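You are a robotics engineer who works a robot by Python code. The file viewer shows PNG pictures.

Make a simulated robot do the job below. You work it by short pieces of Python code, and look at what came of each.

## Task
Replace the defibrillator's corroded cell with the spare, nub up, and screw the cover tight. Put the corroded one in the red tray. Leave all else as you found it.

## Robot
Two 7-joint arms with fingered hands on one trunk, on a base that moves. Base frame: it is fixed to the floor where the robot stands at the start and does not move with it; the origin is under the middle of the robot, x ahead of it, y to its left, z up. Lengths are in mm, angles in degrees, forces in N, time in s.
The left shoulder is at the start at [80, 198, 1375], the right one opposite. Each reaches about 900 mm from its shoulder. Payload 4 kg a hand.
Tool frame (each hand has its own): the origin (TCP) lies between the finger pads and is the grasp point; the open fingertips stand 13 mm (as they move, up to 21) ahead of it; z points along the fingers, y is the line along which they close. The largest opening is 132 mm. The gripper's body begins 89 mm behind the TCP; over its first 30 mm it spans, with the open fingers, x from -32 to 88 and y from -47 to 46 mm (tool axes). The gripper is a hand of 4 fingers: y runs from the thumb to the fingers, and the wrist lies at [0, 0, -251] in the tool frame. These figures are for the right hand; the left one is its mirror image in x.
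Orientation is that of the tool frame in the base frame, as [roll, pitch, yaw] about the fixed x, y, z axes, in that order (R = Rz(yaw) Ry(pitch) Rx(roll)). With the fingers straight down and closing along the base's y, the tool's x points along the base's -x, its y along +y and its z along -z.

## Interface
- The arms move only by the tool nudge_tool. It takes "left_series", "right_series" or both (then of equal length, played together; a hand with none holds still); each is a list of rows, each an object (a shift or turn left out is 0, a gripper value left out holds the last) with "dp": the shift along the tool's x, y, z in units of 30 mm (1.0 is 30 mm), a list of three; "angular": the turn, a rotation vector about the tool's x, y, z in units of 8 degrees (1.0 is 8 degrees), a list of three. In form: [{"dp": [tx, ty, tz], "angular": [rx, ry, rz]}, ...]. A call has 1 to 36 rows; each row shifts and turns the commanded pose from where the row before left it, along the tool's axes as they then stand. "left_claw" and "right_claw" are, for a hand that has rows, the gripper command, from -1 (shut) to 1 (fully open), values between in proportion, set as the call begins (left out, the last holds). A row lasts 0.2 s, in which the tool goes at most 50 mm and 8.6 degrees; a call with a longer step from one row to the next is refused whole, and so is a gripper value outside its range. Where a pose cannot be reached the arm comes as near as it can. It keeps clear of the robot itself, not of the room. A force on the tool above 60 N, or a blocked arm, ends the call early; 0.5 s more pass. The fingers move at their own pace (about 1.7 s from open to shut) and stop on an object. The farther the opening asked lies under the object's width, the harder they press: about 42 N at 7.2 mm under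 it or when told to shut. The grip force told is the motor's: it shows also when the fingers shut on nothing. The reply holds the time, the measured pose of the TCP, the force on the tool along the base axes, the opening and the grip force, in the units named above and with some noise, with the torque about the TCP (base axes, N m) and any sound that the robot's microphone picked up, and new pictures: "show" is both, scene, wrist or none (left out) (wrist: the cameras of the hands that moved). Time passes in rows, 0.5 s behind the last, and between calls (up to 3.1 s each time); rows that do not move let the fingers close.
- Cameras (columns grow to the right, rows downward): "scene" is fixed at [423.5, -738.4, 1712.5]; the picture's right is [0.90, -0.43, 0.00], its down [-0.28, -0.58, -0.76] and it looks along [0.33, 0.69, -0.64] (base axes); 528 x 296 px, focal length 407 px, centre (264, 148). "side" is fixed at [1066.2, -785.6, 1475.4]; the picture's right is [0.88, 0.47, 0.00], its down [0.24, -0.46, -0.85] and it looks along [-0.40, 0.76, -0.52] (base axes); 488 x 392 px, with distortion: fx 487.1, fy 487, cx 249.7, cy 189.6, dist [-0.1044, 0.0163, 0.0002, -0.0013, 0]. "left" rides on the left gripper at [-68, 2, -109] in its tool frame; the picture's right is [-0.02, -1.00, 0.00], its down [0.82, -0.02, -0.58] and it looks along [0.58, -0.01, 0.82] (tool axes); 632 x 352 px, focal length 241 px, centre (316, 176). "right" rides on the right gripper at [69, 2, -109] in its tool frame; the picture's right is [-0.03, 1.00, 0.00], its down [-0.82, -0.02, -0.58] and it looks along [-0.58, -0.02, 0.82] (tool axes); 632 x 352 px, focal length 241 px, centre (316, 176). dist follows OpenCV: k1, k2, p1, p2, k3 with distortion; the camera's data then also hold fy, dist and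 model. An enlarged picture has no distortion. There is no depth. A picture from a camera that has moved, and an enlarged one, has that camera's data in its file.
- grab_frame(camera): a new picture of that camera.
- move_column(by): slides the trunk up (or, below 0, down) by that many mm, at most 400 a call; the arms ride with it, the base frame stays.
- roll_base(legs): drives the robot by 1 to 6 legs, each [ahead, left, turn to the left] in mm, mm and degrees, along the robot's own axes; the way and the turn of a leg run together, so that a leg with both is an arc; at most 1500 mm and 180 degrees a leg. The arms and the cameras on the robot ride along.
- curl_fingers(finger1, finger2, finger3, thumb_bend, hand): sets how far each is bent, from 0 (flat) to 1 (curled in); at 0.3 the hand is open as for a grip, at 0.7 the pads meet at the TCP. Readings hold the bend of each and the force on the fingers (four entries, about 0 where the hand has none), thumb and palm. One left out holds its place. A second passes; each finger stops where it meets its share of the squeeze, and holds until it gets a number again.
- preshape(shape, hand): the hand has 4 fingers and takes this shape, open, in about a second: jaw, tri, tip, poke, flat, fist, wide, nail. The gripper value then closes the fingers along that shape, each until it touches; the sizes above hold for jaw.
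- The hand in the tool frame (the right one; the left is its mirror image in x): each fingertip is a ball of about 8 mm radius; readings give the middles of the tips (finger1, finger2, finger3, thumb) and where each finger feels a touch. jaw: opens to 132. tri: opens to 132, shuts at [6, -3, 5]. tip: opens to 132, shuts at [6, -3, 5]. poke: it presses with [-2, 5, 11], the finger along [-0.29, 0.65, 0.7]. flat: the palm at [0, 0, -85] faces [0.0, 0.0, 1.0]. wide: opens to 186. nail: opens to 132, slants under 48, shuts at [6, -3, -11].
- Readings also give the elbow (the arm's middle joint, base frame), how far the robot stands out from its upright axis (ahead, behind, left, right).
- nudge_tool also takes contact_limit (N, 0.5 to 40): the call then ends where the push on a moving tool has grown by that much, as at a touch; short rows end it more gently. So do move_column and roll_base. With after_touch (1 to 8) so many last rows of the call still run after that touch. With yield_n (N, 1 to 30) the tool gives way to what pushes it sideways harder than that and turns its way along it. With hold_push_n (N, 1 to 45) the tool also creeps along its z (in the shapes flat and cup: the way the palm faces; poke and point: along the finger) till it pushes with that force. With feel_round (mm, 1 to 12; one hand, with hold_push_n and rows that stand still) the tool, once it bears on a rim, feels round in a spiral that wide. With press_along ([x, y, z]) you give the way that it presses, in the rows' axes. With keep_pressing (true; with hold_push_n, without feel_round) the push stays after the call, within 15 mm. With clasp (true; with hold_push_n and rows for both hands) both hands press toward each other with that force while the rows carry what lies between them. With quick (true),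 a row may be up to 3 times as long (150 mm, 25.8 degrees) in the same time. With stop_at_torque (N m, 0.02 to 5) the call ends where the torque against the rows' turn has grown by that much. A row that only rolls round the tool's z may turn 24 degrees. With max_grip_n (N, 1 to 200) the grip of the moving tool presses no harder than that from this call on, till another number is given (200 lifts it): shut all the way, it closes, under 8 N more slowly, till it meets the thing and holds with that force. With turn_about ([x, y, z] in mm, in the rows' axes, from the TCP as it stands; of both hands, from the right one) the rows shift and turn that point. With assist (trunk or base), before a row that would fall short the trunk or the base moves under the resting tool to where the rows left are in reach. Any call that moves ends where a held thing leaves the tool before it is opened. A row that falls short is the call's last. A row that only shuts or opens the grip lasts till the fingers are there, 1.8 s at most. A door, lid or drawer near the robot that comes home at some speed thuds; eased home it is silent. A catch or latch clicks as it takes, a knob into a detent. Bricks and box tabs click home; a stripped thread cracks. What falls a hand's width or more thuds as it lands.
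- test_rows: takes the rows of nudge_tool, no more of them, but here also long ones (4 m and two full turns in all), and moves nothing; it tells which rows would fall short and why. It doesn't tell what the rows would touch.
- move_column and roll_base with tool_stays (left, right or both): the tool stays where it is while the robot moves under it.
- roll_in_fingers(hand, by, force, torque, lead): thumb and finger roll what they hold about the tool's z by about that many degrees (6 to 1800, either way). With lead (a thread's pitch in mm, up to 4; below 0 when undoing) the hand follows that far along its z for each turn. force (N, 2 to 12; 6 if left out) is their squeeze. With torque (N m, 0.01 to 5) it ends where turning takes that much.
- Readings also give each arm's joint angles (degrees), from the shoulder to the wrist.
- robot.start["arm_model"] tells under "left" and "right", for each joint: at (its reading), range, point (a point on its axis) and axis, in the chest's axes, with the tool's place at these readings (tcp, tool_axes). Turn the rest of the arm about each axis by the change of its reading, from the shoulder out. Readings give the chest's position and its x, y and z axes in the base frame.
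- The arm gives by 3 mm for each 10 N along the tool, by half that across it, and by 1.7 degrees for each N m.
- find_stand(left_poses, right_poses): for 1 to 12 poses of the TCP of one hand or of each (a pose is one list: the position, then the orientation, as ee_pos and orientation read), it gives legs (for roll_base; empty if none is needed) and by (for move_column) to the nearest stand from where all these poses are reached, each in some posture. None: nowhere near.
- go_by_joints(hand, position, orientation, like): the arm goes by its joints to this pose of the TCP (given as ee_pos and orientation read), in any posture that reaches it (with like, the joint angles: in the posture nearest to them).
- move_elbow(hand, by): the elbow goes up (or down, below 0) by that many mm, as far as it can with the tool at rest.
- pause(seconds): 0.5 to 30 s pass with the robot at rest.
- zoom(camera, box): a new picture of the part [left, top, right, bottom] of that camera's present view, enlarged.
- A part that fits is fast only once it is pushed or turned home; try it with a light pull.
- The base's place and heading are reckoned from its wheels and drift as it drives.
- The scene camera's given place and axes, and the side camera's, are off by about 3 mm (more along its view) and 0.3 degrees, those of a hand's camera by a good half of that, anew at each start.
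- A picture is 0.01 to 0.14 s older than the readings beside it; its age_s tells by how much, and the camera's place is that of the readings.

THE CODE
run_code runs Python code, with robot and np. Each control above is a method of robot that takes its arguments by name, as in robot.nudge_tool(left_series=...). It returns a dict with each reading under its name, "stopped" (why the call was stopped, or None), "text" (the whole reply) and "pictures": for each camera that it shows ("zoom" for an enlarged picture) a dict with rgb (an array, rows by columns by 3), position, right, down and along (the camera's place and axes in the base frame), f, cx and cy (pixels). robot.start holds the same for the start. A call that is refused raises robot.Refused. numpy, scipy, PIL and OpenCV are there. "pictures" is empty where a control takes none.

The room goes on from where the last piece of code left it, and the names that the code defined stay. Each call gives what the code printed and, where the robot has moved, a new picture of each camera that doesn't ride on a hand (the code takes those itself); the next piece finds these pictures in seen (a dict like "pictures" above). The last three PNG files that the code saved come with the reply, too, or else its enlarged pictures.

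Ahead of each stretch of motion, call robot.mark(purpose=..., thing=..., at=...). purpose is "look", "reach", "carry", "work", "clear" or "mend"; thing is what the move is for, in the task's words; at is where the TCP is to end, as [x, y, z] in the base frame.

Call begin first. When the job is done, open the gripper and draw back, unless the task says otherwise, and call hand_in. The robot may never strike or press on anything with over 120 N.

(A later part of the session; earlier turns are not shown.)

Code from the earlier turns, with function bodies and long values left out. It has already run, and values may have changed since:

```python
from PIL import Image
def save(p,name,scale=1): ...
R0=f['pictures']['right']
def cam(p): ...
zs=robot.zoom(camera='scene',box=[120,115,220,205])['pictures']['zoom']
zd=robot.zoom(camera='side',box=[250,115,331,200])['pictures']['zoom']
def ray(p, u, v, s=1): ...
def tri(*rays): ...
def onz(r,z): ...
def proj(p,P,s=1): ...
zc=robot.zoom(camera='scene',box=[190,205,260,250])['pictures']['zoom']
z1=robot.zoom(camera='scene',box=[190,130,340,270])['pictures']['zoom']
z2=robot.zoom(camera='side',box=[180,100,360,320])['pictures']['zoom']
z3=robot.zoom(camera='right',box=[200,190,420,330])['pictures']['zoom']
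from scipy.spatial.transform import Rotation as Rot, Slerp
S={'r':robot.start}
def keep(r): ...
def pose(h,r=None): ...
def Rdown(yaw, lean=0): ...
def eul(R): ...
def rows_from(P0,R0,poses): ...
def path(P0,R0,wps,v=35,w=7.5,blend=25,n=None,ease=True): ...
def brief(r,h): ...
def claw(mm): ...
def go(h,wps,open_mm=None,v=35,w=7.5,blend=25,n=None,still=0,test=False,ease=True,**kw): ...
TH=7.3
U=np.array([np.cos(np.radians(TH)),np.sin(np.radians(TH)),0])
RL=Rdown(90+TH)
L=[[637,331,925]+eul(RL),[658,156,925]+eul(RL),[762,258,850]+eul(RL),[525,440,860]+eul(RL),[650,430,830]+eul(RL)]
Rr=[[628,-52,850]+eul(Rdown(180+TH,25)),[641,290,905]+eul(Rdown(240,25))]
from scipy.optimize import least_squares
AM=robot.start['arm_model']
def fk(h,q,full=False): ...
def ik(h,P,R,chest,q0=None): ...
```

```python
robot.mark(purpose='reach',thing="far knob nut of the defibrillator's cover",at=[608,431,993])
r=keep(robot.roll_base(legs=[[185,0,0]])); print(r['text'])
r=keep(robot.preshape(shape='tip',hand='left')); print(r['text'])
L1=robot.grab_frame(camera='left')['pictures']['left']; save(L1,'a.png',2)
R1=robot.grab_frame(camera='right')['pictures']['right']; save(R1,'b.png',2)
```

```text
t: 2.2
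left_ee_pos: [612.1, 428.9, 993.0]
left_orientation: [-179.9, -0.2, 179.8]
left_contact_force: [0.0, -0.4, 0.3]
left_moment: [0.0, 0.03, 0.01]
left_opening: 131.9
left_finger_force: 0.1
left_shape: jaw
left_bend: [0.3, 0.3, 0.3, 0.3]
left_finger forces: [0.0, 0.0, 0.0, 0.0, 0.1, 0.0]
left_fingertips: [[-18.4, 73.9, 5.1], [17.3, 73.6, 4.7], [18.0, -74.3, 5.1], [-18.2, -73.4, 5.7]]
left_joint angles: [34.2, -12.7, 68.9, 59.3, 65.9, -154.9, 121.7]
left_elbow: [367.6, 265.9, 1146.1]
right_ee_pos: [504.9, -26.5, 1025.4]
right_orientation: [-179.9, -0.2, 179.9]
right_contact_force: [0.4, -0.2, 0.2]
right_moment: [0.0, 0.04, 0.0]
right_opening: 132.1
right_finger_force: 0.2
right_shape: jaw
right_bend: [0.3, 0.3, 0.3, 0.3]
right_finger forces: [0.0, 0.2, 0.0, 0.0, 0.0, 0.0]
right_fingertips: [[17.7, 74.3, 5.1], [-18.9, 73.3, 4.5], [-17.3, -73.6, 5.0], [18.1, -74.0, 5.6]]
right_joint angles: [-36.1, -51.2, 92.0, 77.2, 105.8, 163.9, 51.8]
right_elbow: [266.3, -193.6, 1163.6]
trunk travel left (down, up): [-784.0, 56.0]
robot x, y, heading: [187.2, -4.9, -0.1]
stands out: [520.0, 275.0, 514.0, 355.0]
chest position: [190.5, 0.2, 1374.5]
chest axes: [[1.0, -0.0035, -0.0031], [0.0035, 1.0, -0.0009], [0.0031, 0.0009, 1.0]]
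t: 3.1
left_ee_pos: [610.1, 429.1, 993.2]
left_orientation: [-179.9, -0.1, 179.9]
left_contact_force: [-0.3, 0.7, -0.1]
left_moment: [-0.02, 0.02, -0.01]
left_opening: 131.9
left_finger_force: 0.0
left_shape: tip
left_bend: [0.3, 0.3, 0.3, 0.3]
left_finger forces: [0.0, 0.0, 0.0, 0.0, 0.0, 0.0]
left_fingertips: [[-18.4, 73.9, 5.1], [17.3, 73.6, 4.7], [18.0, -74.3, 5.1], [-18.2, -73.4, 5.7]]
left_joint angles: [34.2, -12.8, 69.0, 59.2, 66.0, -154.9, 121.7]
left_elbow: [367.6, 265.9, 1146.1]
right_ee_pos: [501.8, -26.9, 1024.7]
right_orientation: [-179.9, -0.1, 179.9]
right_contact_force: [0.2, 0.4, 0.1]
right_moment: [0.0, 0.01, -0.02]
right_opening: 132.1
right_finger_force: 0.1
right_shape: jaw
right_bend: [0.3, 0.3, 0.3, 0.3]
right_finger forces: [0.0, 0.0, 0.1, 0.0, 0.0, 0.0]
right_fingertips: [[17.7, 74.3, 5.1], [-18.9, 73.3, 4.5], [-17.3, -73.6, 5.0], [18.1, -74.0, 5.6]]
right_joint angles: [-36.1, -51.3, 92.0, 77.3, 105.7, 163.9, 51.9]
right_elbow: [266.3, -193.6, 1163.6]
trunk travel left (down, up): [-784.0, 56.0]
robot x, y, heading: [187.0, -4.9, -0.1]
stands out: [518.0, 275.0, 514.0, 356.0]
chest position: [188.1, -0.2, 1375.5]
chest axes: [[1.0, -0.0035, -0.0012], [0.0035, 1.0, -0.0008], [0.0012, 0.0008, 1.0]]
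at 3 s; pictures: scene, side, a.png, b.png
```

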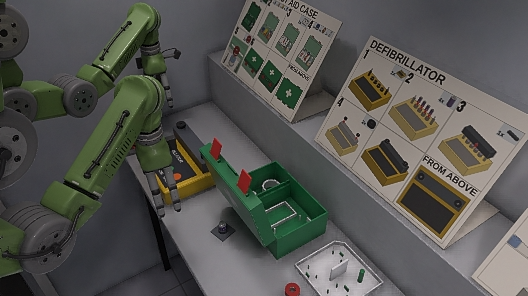

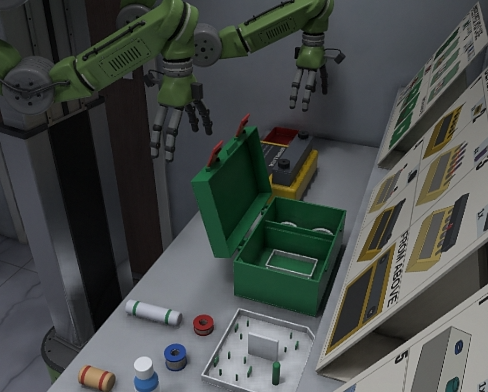

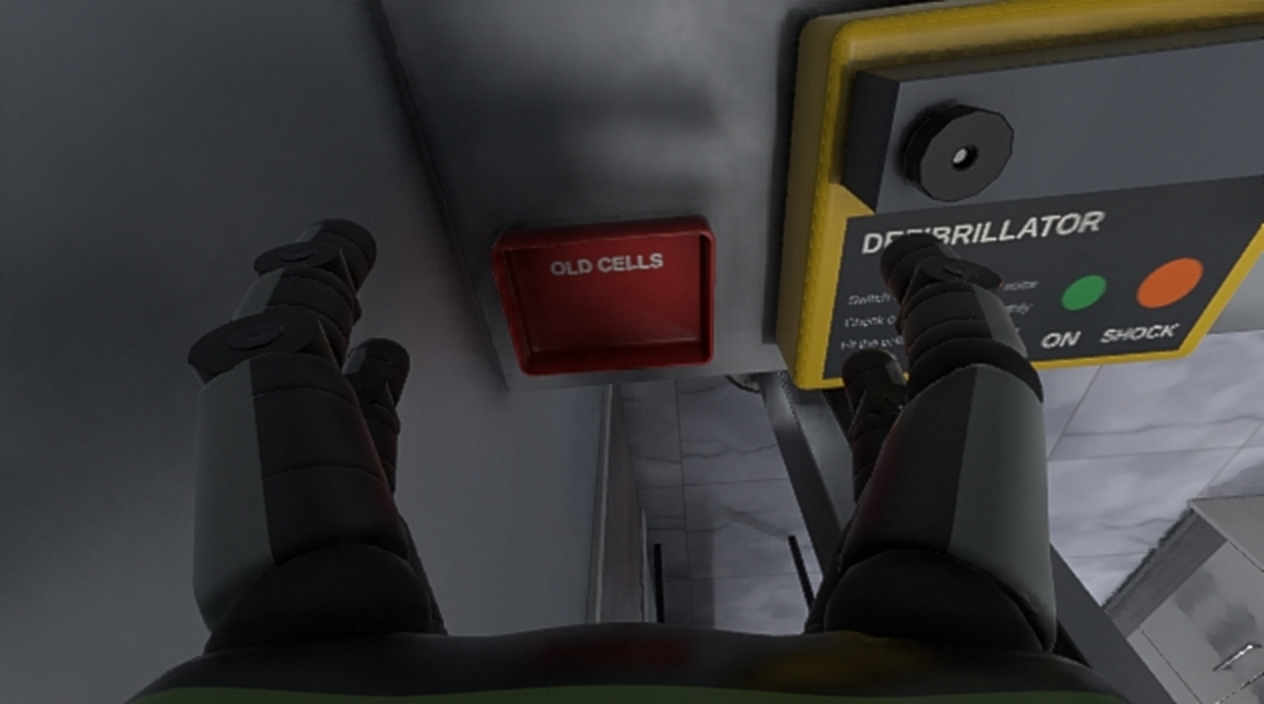

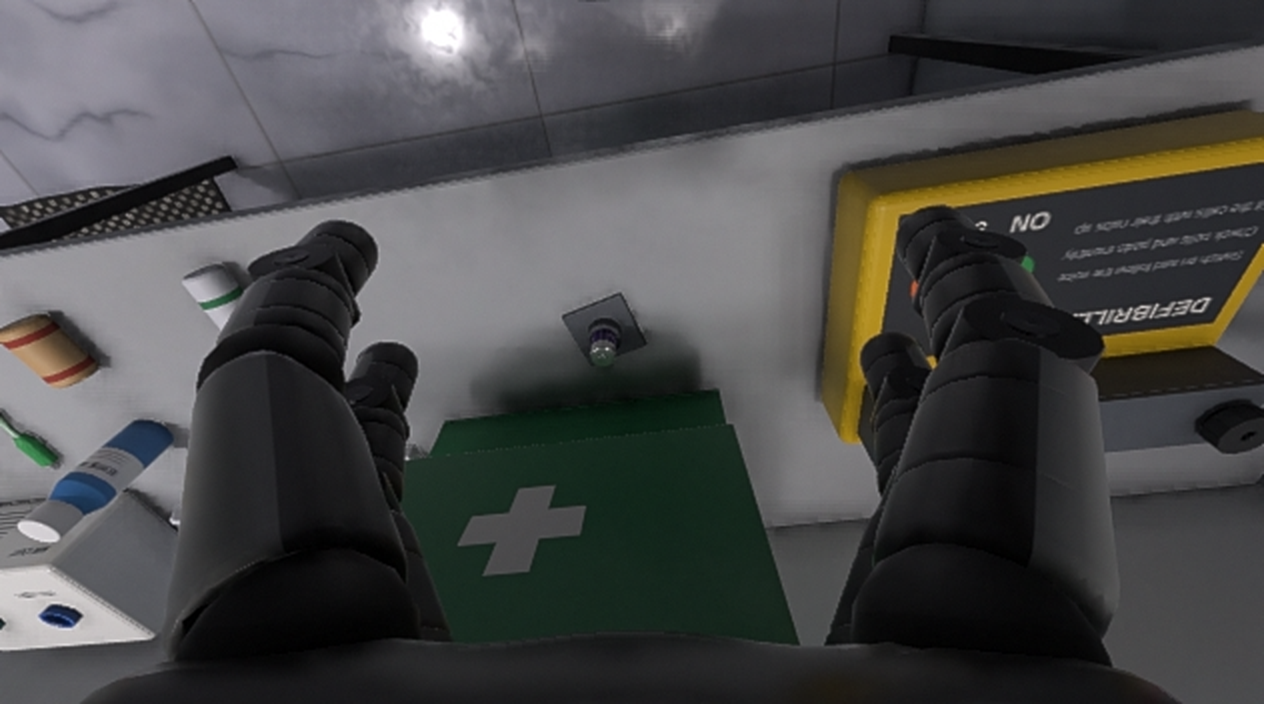

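```python
Lz1=robot.zoom(camera='left',box=[410,25,550,115])['pictures']['zoom']; save(Lz1,'a.png',2)
print(cam(Lz1))
print(onz(ray(L1,965,156,2),930.6), tri(ray(L1,965,156,2),ray(R1,1248,435,2)), tri(ray(L1,965,156,2),ray(zs,599,57,2),ray(zd,605,164,2)))
print('orange',tri(ray(L1,1170,282,2),ray(zs,570,406,2),ray(R0,857,489,2)))
for n,(u,v) in dict(a=(900,81),b=(875,214),c=(1264,41),d=(1264,174)).items(): print('cover',n,onz(ray(L1,u,v,2),914))
print('spare',tri(ray(zc,491,231,2),ray(R0,612,513,2),ray(R1,602,354,2)))
```

```text
{'position': [679.2, 430.0, 1102.1], 'right': [0.0201, -0.9998, -0.0006], 'down': [-0.814, -0.0166, 0.5806], 'along': [-0.5805, -0.0112, -0.8142], 'f': 944.0, 'cx': -325.4, 'cy': 590.6, 'age_s': 0.023}
[640.8 316.9 930.6] (array([641.8, 320.9, 936.3]), [0.4, 0.4]) (array([639.1, 320.4, 934.4]), [2.8, 4.4, 2.6])
orange (array([566.6, 149.4, 877.9]), [2.8, 4.2, 2.7])
cover a [660.8 338.4 914. ]
cover b [614.6 332.5 914. ]
cover c [674.6 223.1 914. ]
cover d [632.9 190.2 914. ]
spare (array([628.9, -52.5, 855.6]), [1.8, 0.8, 2.5])
at 3 s; pictures: a.png
```

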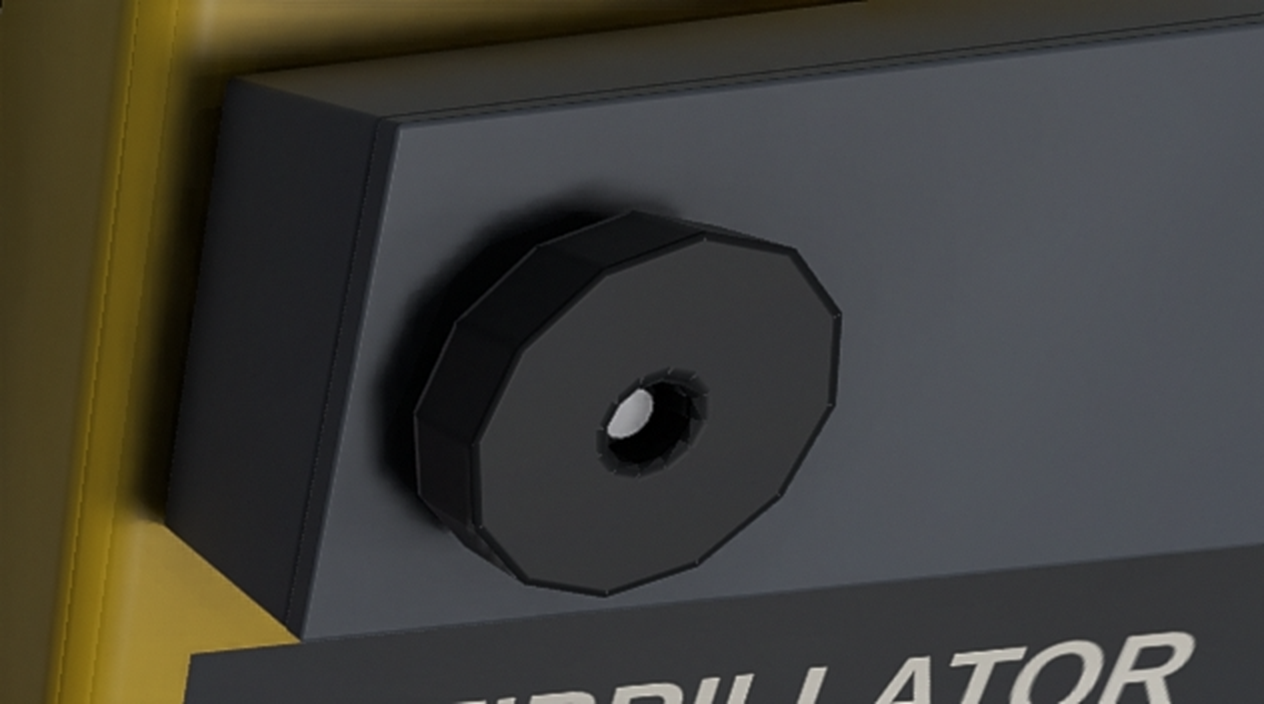

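```python
K1=np.array([641.5,320.5,934.])
T=K1-RL.apply([-6,-3,0]); T[2]=972
robot.mark(purpose='reach',thing="far knob nut of the cover",at=[float(T[0]),float(T[1]),930.])
r=go('left',[(T,RL)],open_mm=52)
print(r['left_fingertips'],r['left_joint angles'],r['left_bend'])
L2=robot.grab_frame(camera='left')['pictures']['left']; save(L2,'a.png',2)
zz=robot.zoom(camera='side',box=[240,70,360,190])['pictures']['zoom']; save(zz,'b.png',2)
```

```text
t 6.8 stop: None | left pos [643.2, 326.1, 972.6] ori [180.0, 0.1, 97.1] F [-0.5, -0.3, 0.1] M [-0.01, 0.01, 0.0] open 51.3 grip 0.0
   > left joints allow a turn about the tool's z of: [230.0, -130.0]
[[-18.2, 34.3, 5.6], [18.6, 33.9, 6.1], [17.7, -33.6, 5.1], [-17.5, -34.2, 4.8]] [19.3, -12.6, 57.6, 71.9, 69.8, -158.8, 57.7] [0.54, 0.54, 0.54, 0.55]
at 7 s; pictures: scene, side, a.png, b.png
```

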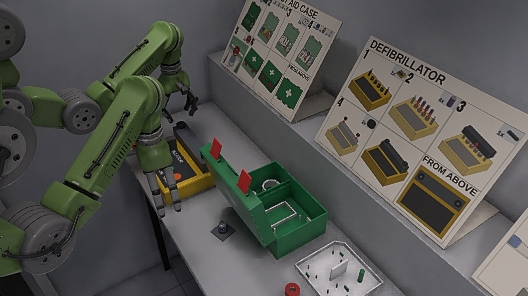

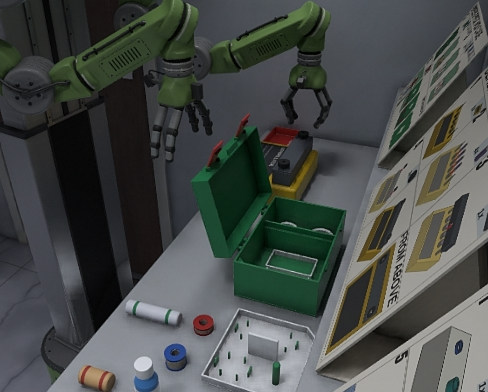

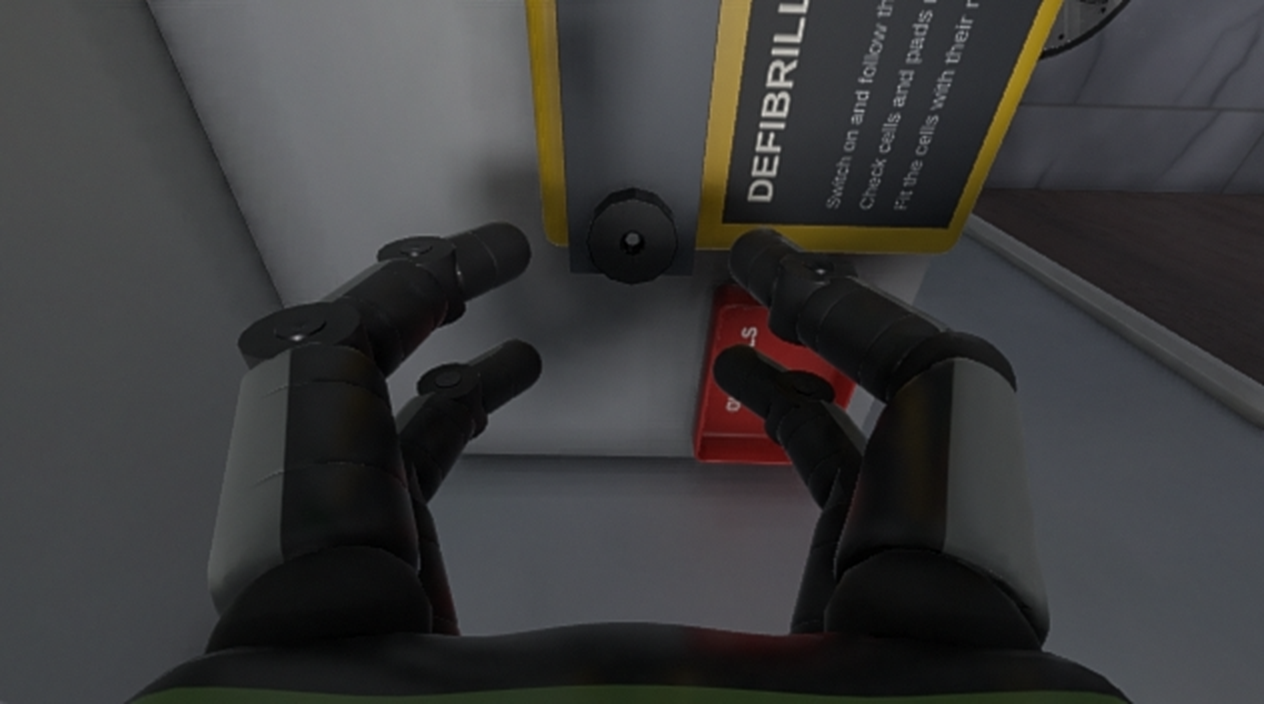

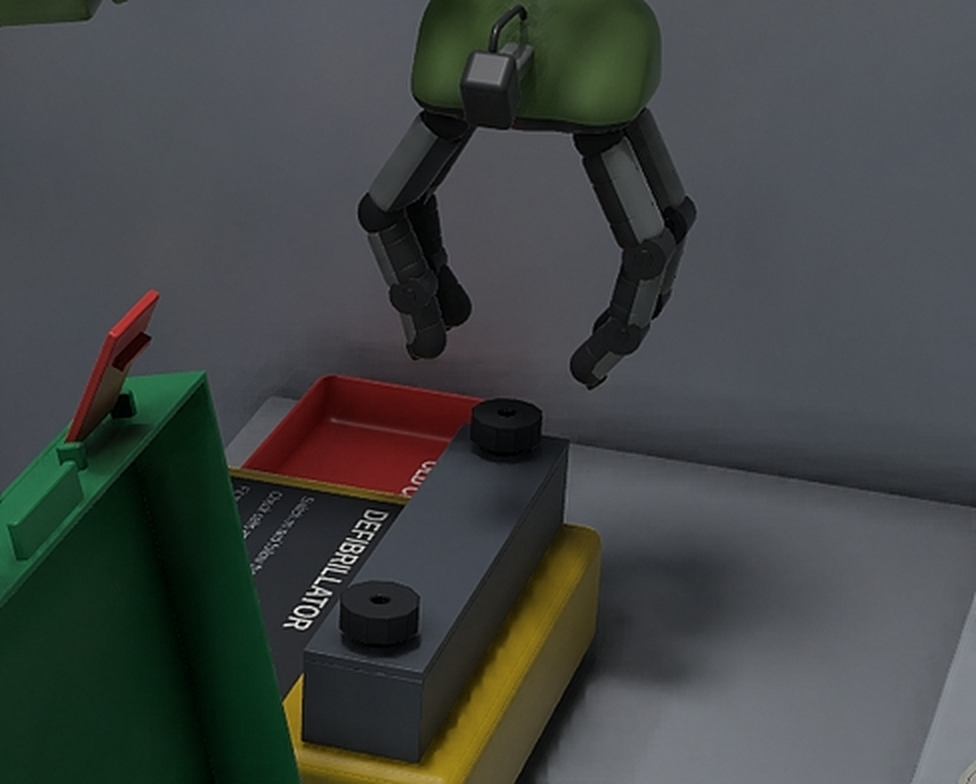

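```python
Lz2=robot.zoom(camera='left',box=[263,85,369,150])['pictures']['zoom']; save(Lz2,'a.png',2); print(cam(Lz2))
zz=robot.zoom(camera='side',box=[262,105,343,170])['pictures']['zoom']; save(zz,'b.png',2)
Lz3=robot.zoom(camera='left',box=[200,95,430,225])['pictures']['zoom']; save(Lz3,'c.png',2)
```

```text
{'position': [653.8, 258.6, 1082.5], 'right': [-0.9885, -0.1511, 0.0], 'down': [-0.1236, 0.8088, 0.5749], 'along': [-0.087, 0.5683, -0.8182], 'f': 1307.1, 'cx': 316.0, 'cy': 492.8, 'age_s': 0.028}
at 7 s; pictures: a.png, b.png, c.png
```

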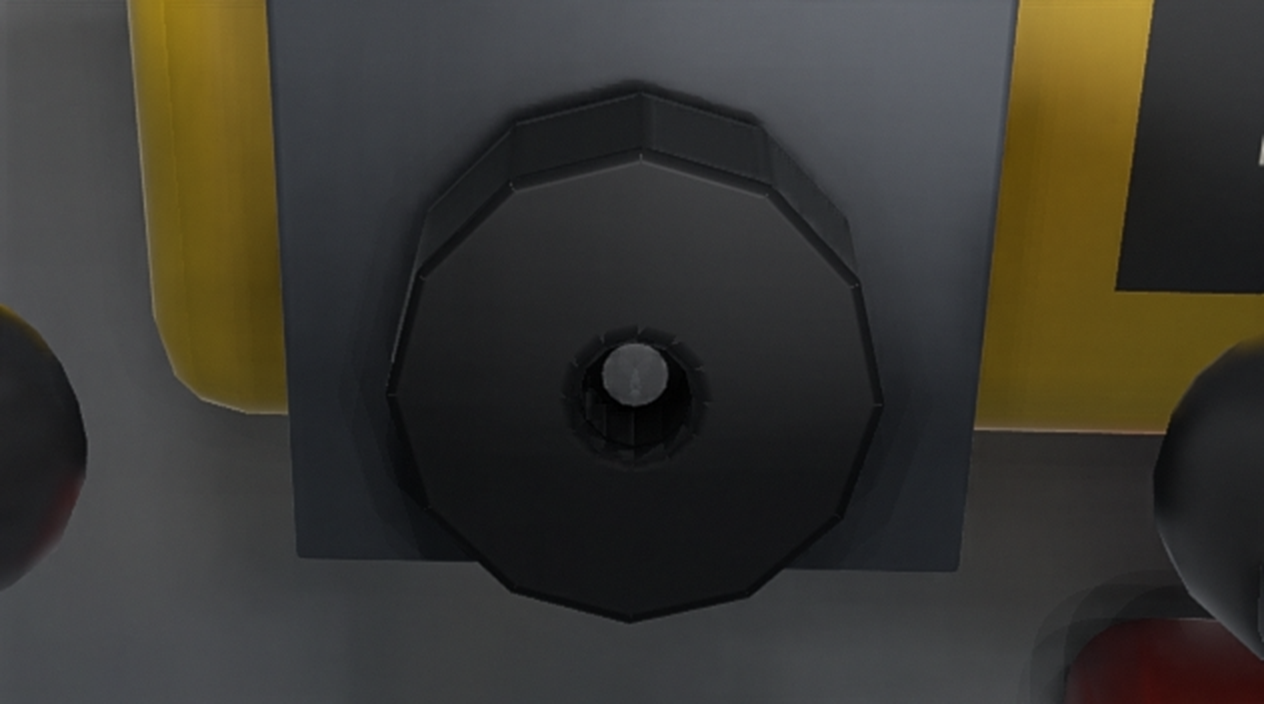

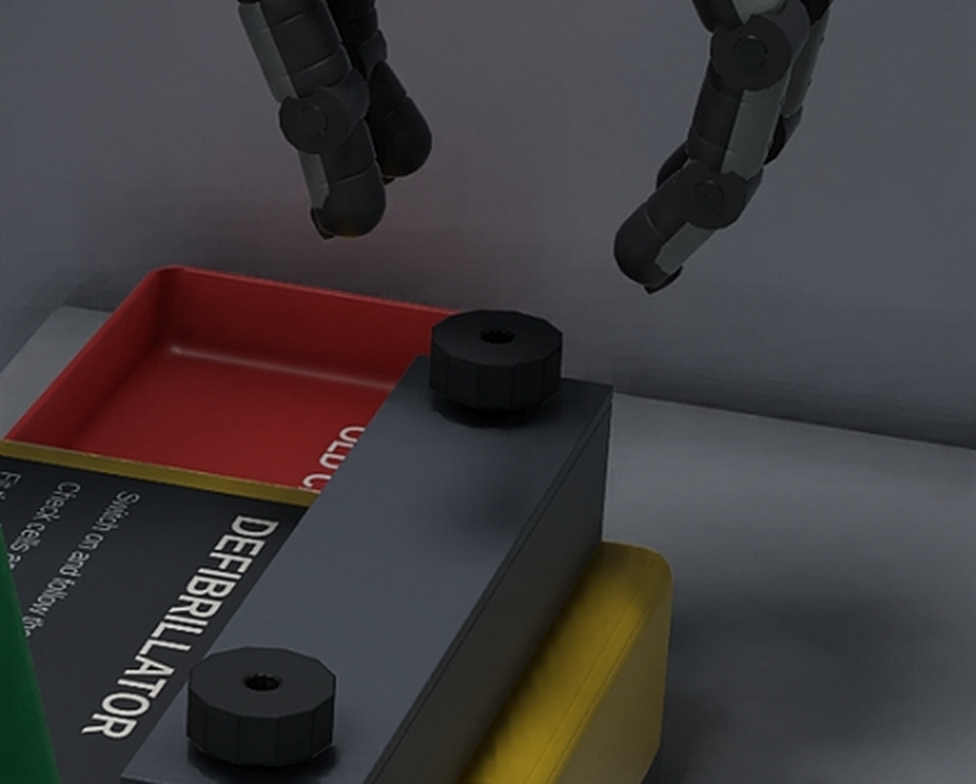

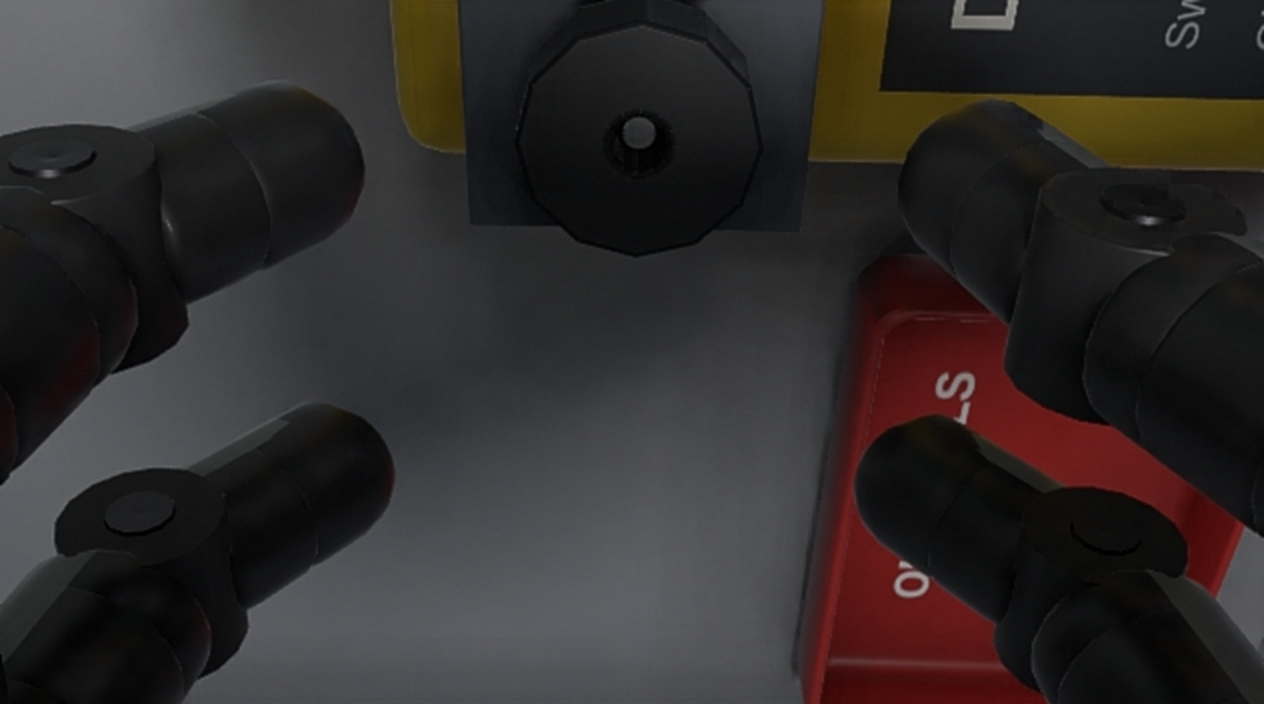

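```python
np.set_printoptions(precision=2,suppress=True)
print('centre',tri(ray(Lz1,653,422,2),ray(Lz2,635,397,2)))
vs=[(641,155),(769,192),(858,285),(880,405),(842,517),(751,595),(630,622),(514,591),(424,508),(391,395),(419,277),(512,185)]
for z in (932,935):
    P=np.array([onz(ray(Lz2,u,v,2),z) for u,v in vs]); c=P.mean(0); print(z,c,np.linalg.norm(P-c,axis=1).mean())
vs1=[(706,236),(795,250),(840,316),(835,405),(780,497),(697,565),(606,595),(524,583),(477,528),(473,445),(521,348),(608,271)]
for z in (932,935):
    P=np.array([onz(ray(Lz1,u,v,2),z) for u,v in vs1]); c=P.mean(0); print(z,c,np.linalg.norm(P-c,axis=1).mean())
print('cover corners',tri(ray(Lz1,400,127,2),ray(Lz2,298,557,2)),tri(ray(Lz1,301,640,2),ray(Lz2,958,571,2)))
print('stud',tri(ray(Lz1,628,413,2),ray(Lz2,635,374,2)))
print('label corner',tri(ray(Lz1,191,655,2),ray(Lz2,1116,290,2)))
P,R=pose('left')
for t in S['r']['left_fingertips']: print(t,proj(Lz3,P+R.apply(t),2))
print(Lz3['f'])
# knob side height from the vertex (641,155)->(641,92)
a=onz(ray(Lz2,641,155,2),933.5)
for dz in (10,11,12,13): print(dz,proj(Lz2,a-[0,0,dz],2))
```

```text
centre (array([642.77, 319.05, 934.87]), [1.7, 1.7])
932 [644.17 320.07 932.  ] 14.954301116074063
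935 [644.36 318.85 935.  ] 14.656208735022744
932 [640.18 317.15 932.  ] 14.900350927409846
935 [640.87 319.14 935.  ] 14.637558142093974
cover corners (array([662.65, 340.2 , 919.45]), [1.9, 1.9]) (array([617.95, 334.74, 918.9 ]), [1.6, 1.6])
stud (array([642.69, 319.09, 931.22]), [1.8, 1.8])
label corner (array([602.5 , 326.92, 879.47]), [1.7, 1.7])
[-18.2, 34.3, 5.6] [281.11 160.6 ]
[18.6, 33.9, 6.1] [328.9  471.99]
[17.7, -33.6, 5.1] [940.64 484.49]
[-17.5, -34.2, 4.8] [1007.56  189.88]
653.6
10 [640.9  102.65]
11 [640.86  97.71]
12 [640.82  92.82]
13 [640.77  87.98]
at 7 s; pictures: none, as the robot has not moved
```

```python
import cv2
def overlay(p,circles,name,s=2,gain=1.0):
    im=np.array(Image.fromarray(p['rgb']).resize((p['rgb'].shape[1]*s,p['rgb'].shape[0]*s),Image.LANCZOS)).astype(float)
    im=(255*(im/255)**(1/gain)).astype(np.uint8).copy()
    for pts,col in circles:
        q=np.array([proj(p,x,s) for x in pts])
        cv2.polylines(im,[np.round(q*8).astype(np.int32)],True,col,1,cv2.LINE_AA,3)
    Image.fromarray(im).save(name)
def circ(c,r,n=(0,0,1),m=48):
    n=np.array(n,float); n/=np.linalg.norm(n); a=np.cross(n,[1,0.1,0.01]); a/=np.linalg.norm(a); b=np.cross(n,a)
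    t=np.linspace(0,2*np.pi,m,endpoint=False); return np.array(c)+r*(np.outer(np.cos(t),a)+np.outer(np.sin(t),b))
def ball(p,c,r=8): return circ(c,r,np.array(c)-np.array(p['position']))
tips=[P+R.apply(t) for t in S['r']['left_fingertips']]
overlay(zz,[(ball(zz,t),(0,255,0)) for t in tips]+[(circ([643.2,318.5,934.5],15),(255,255,0))],'a.png',2,1.6)
overlay(Lz3,[(ball(Lz3,t),(0,255,0)) for t in tips],'b.png',2,1.8)
```

```text
at 7 s; pictures: a.png, b.png
```

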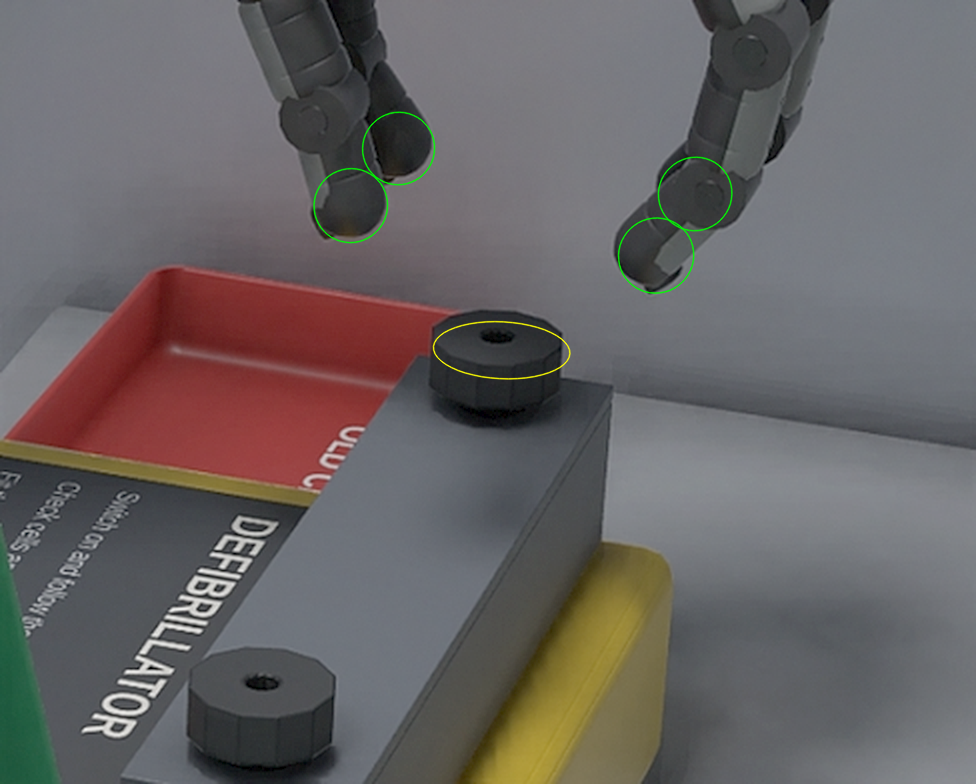

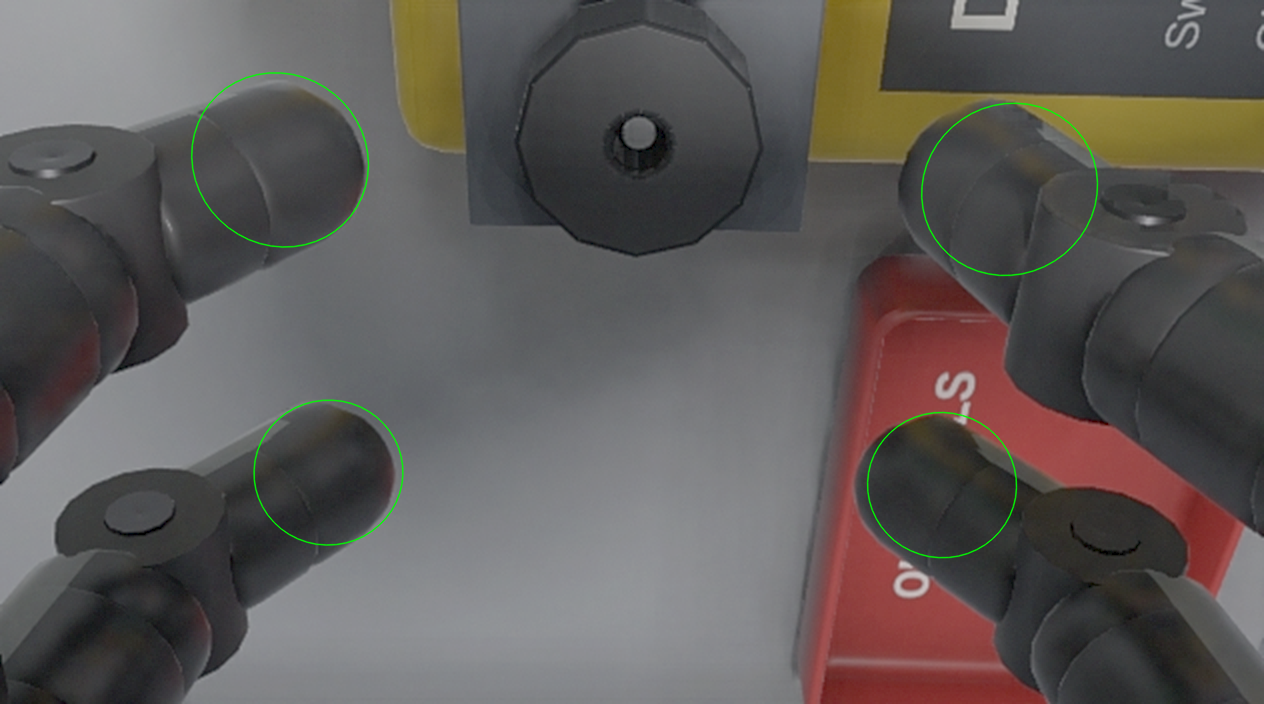

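```python
robot.mark(purpose='reach',thing="far knob nut of the cover",at=[643.2,318.3,937.])
r=go('left',[([643.2,318.3,945],RL),([643.2,318.3,937.5],RL)],open_mm=32,v=12,blend=6,contact_limit=5)
def look(h,box,name,s=2):
    p=robot.zoom(camera=h,box=box)['pictures']['zoom']; p['pose']={k:pose(k) for k in('left','right')}; p['tips']={k:S['r'][k+'_fingertips'] for k in('left','right')}
    if name: save(p,name,s)
    return p
def tipsW(h):
    P,R=pose(h); return [P+R.apply(t) for t in S['r'][h+'_fingertips']]
Lz4=look('left',[236,105,396,205],None); zz4=look('side',[262,105,343,170],None)
tips=tipsW('left'); print(r['left_fingertips'])
overlay(zz4,[(ball(zz4,t),(0,255,0)) for t in tips]+[(circ([643.2,318.3,935],15),(255,255,0))],'a.png',2,1.6)
overlay(Lz4,[(ball(Lz4,t),(0,255,0)) for t in tips]+[(circ([643.2,318.3,935],15),(255,255,0))],'b.png',2,1.8)
```

```text
t 8.9 stop: None | left pos [642.1, 318.9, 937.8] ori [-180.0, -0.2, 97.3] F [0.1, -0.4, -0.1] M [-0.03, -0.01, 0.01] open 31.2 grip 0.0
   > left joints allow a turn about the tool's z of: [230.0, -140.0]
[[-18.1, 24.5, 5.2], [18.1, 23.9, 5.4], [18.2, -24.4, 5.0], [-18.4, -24.2, 5.5]]
at 9 s; pictures: scene, side, a.png, b.png
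```

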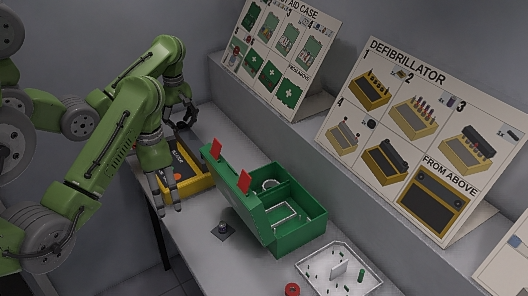

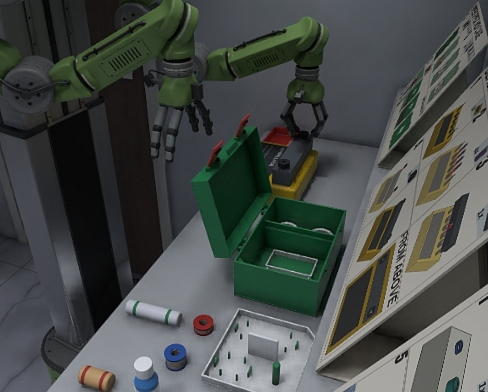

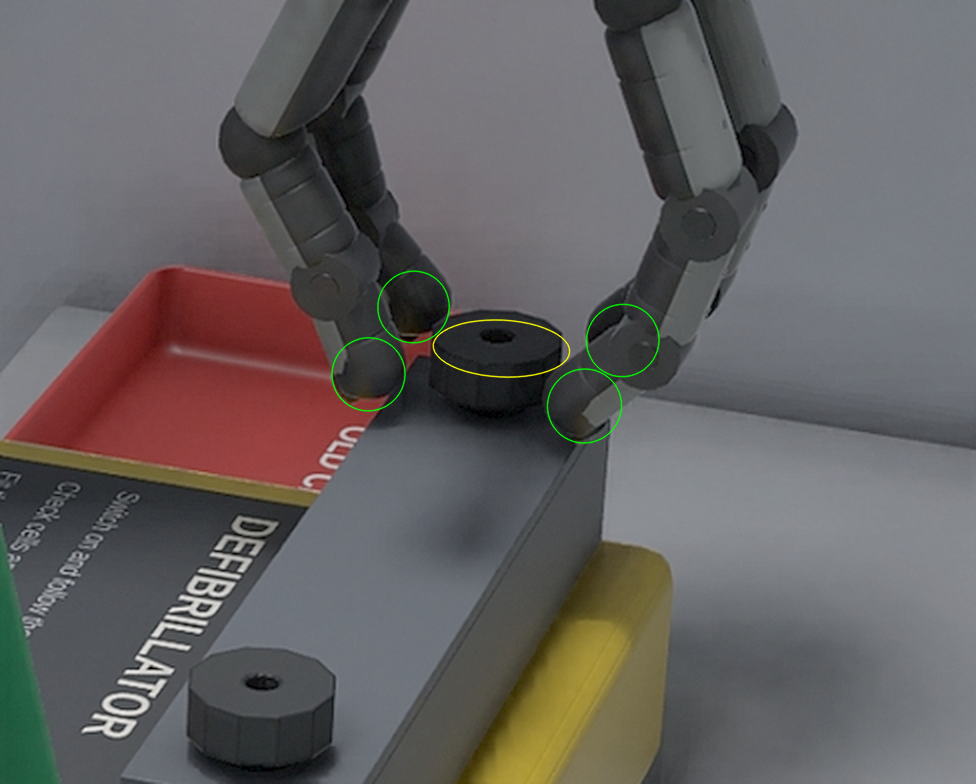

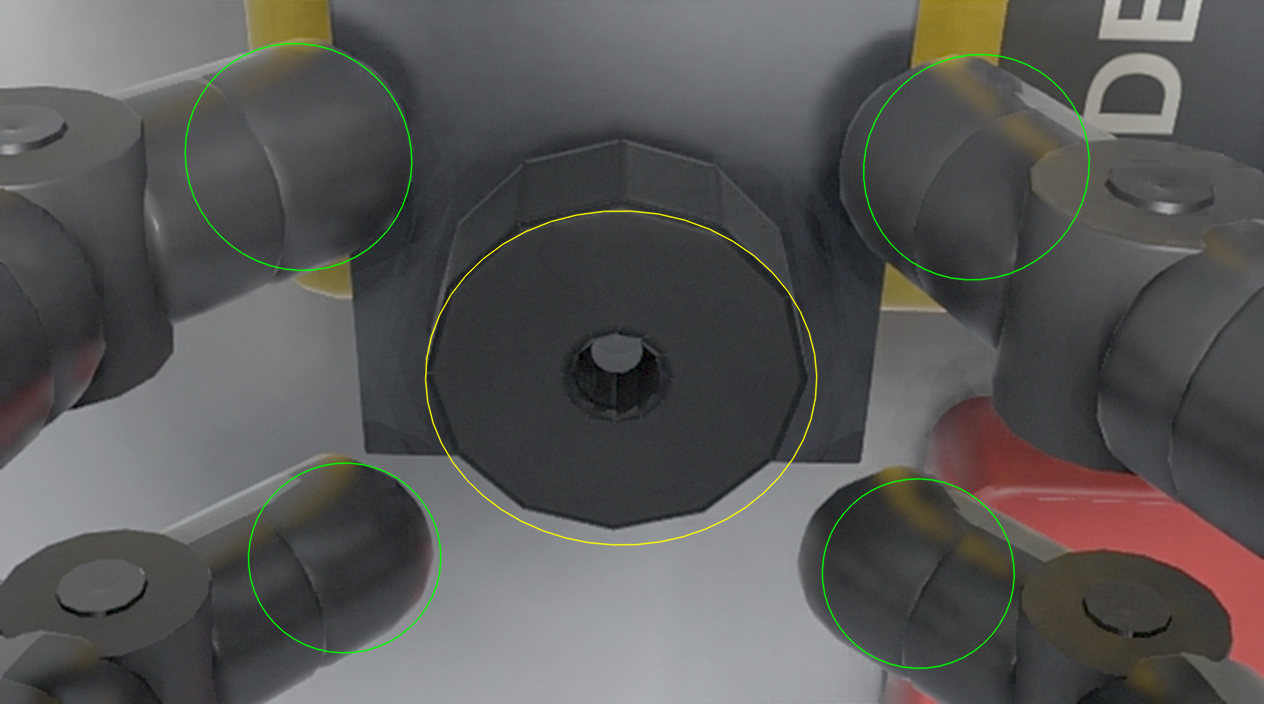

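```python
robot.mark(purpose='work',thing="grip and unscrew the far knob nut",at=[642.1,318.9,936.3])
r=keep(robot.nudge_tool(left_series=[{'dp':[0,0,1.5/30]},{'dp':[0,0,0]},{'dp':[0,0,0]},{'dp':[0,0,0]},{'dp':[0,0,0]}],left_claw=-1,max_grip_n=20)); print(r['text'])
Lz5=look('left',[236,105,396,205],None)
overlay(Lz5,[(ball(Lz5,t),(0,255,0)) for t in tipsW('left')],'b.png',2,1.8)
```

```text
t: 10.3
left_ee_pos: [642.1, 318.7, 937.0]
left_orientation: [179.9, -0.2, 97.3]
left_contact_force: [0.8, -0.2, 0.0]
left_mean force: [0.33, -0.19, 0.21]
left_moment: [0.01, 0.0, -0.03]
left_opening: 5.2
left_finger_force: 11.4
left_shape: tip
left_bend: [0.66, 0.7, 0.7, 0.68]
left_finger forces: [1.0, 1.2, 1.0, 0.0, 0.8, 0.0]
left_fingertips: [[-18.5, 14.4, 6.2], [18.3, 7.7, 5.7], [18.1, -7.7, 6.3], [-18.7, -13.4, 6.1]]
left_touch: [[-13.7, 8.7, 6.4], [11.7, 5.4, 5.8], [12.4, -4.2, 5.6], [-12.7, -8.2, 6.8]]
left_joint angles: [18.1, -12.1, 50.4, 74.2, 59.3, -147.1, 48.7]
left_elbow: [361.5, 229.2, 1106.6]
right_ee_pos: [503.5, -26.5, 1024.8]
right_orientation: [-179.9, -0.1, 179.9]
right_contact_force: [-0.1, -0.2, -0.3]
right_mean force: [0.06, 0.0, -0.13]
right_moment: [-0.04, 0.01, -0.02]
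right_opening: 132.1
right_finger_force: 0.1
right_shape: jaw
right_bend: [0.3, 0.3, 0.3, 0.3]
right_finger forces: [0.0, 0.1, 0.0, 0.1, 0.0, 0.0]
right_fingertips: [[17.7, 74.3, 5.1], [-18.9, 73.3, 4.5], [-17.3, -73.6, 5.0], [18.1, -74.0, 5.6]]
right_joint angles: [-36.0, -50.2, 90.0, 78.1, 106.3, 163.3, 52.4]
right_elbow: [266.3, -193.6, 1163.6]
left joints allow a turn about the tool's z of: [230.0, -140.0]
trunk travel left (down, up): [-786.0, 54.0]
robot x, y, heading: [187.0, -4.9, -0.1]
stands out: [516.0, 275.0, 381.0, 355.0]
chest position: [188.2, -0.5, 1379.7]
chest axes: [[1.0, -0.0035, -0.0014], [0.0035, 1.0, -0.0006], [0.0014, 0.0006, 1.0]]
at 10 s; pictures: scene, side, b.png
```

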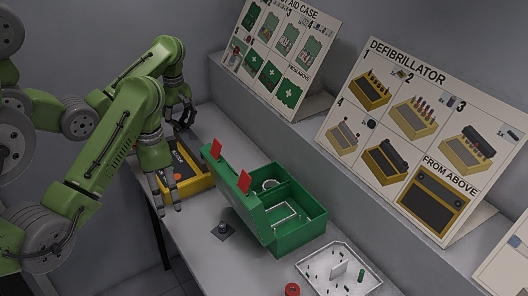

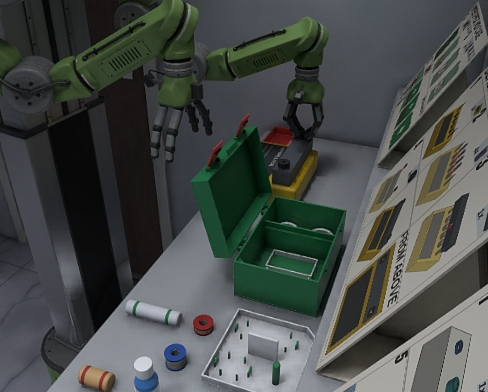

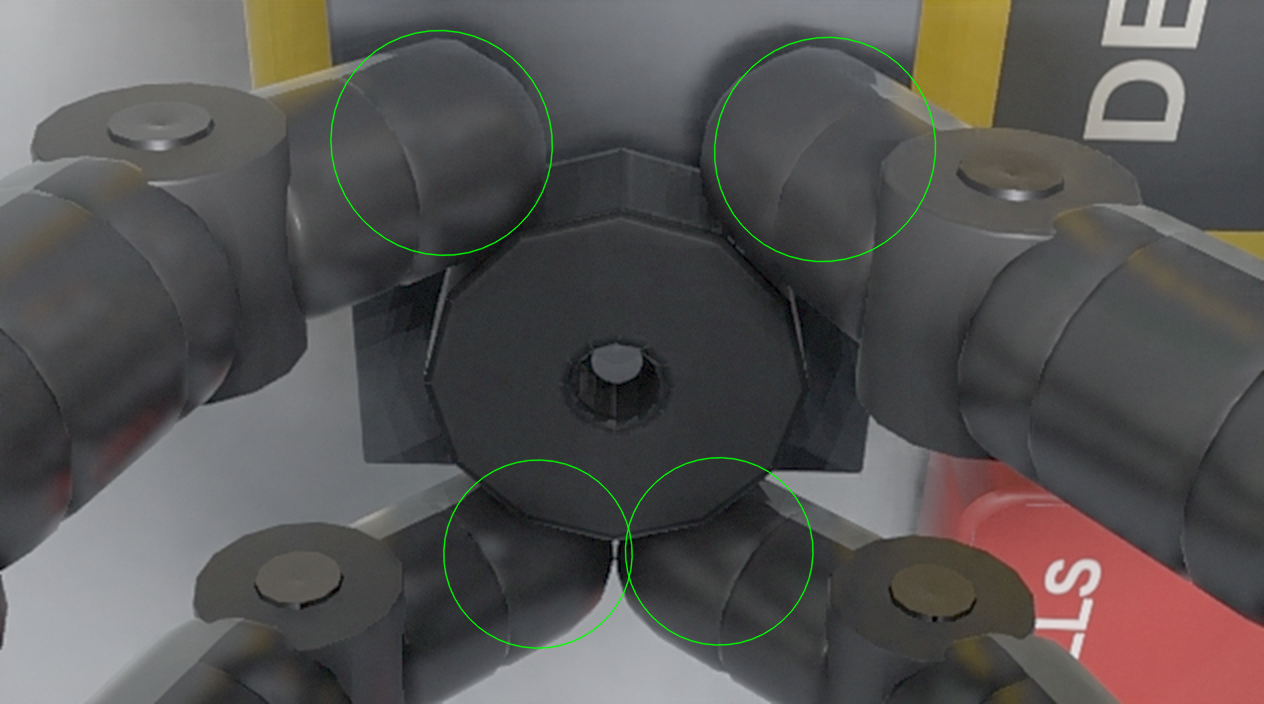

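```python
def centre4(r,h='left'):
    T=np.array(r[h+'_fingertips'])[:,:2]
    A=np.c_[2*T,np.ones(4)]; s=np.linalg.lstsq(A,(T**2).sum(1),rcond=None)[0]
    return s[:2],np.sqrt(s[2]+s[:2]@s[:2])
def fing(r,h='left'):
    print('   tips',r[h+'_fingertips'],'ff',r[h+'_finger forces'],'touch',r.get(h+'_touch'),'meanF',r.get(h+'_mean force'),'j7',r[h+'_joint angles'][6])
print(centre4(r))
ZR={'dp':[0,0,0]}
r=keep(robot.nudge_tool(left_series=[ZR,{'dp':[-2.0/30,0.3/30,0]}],left_claw=claw(18))); brief(r,'left'); fing(r)
r=keep(robot.nudge_tool(left_series=[ZR]*5,left_claw=-1,max_grip_n=40)); brief(r,'left'); fing(r); print(centre4(r))
Lz5=look('left',[236,105,396,205],None)
overlay(Lz5,[],'b.png',2,1.8)
```

```text
(array([-2.02,  0.35]), np.float64(21.637906486540604))
t 11.9 stop: None | left pos [641.9, 316.9, 937.3] ori [179.9, -0.2, 97.3] F [1.0, 0.1, -0.1] M [0.0, -0.01, -0.03] open 17.0 grip 0.1
   > left joints allow a turn about the tool's z of: [230.0, -140.0]
   tips [[-18.6, 17.1, 5.1], [18.0, 17.8, 5.5], [17.9, -17.4, 5.1], [-19.2, -17.3, 6.0]] ff [0.0, 0.0, 0.0, 0.0, 0.1, 0.0] touch None meanF None j7 49.1
t 13.7 stop: None | left pos [643.5, 317.6, 935.4] ori [179.8, 0.1, 97.4] F [1.9, 3.9, -0.2] M [-0.13, -0.07, -0.01] open 0.6 grip 40.1
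   > left joints allow a turn about the tool's z of: [230.0, -140.0]
   tips [[-18.0, 5.9, 4.9], [18.5, 2.0, 2.2], [17.5, -4.1, 2.1], [-21.0, 2.6, 0.3]] ff [70.6, 0.0, 0.0, 0.0, 0.1, 0.0] touch [[-16.4, 4.7, 3.4], None, None, None] meanF [1.05, 1.58, -0.01] j7 48.7
(array([-1.15, -1.45]), np.float64(19.37351842799673))
at 14 s; pictures: scene, side, b.png
```

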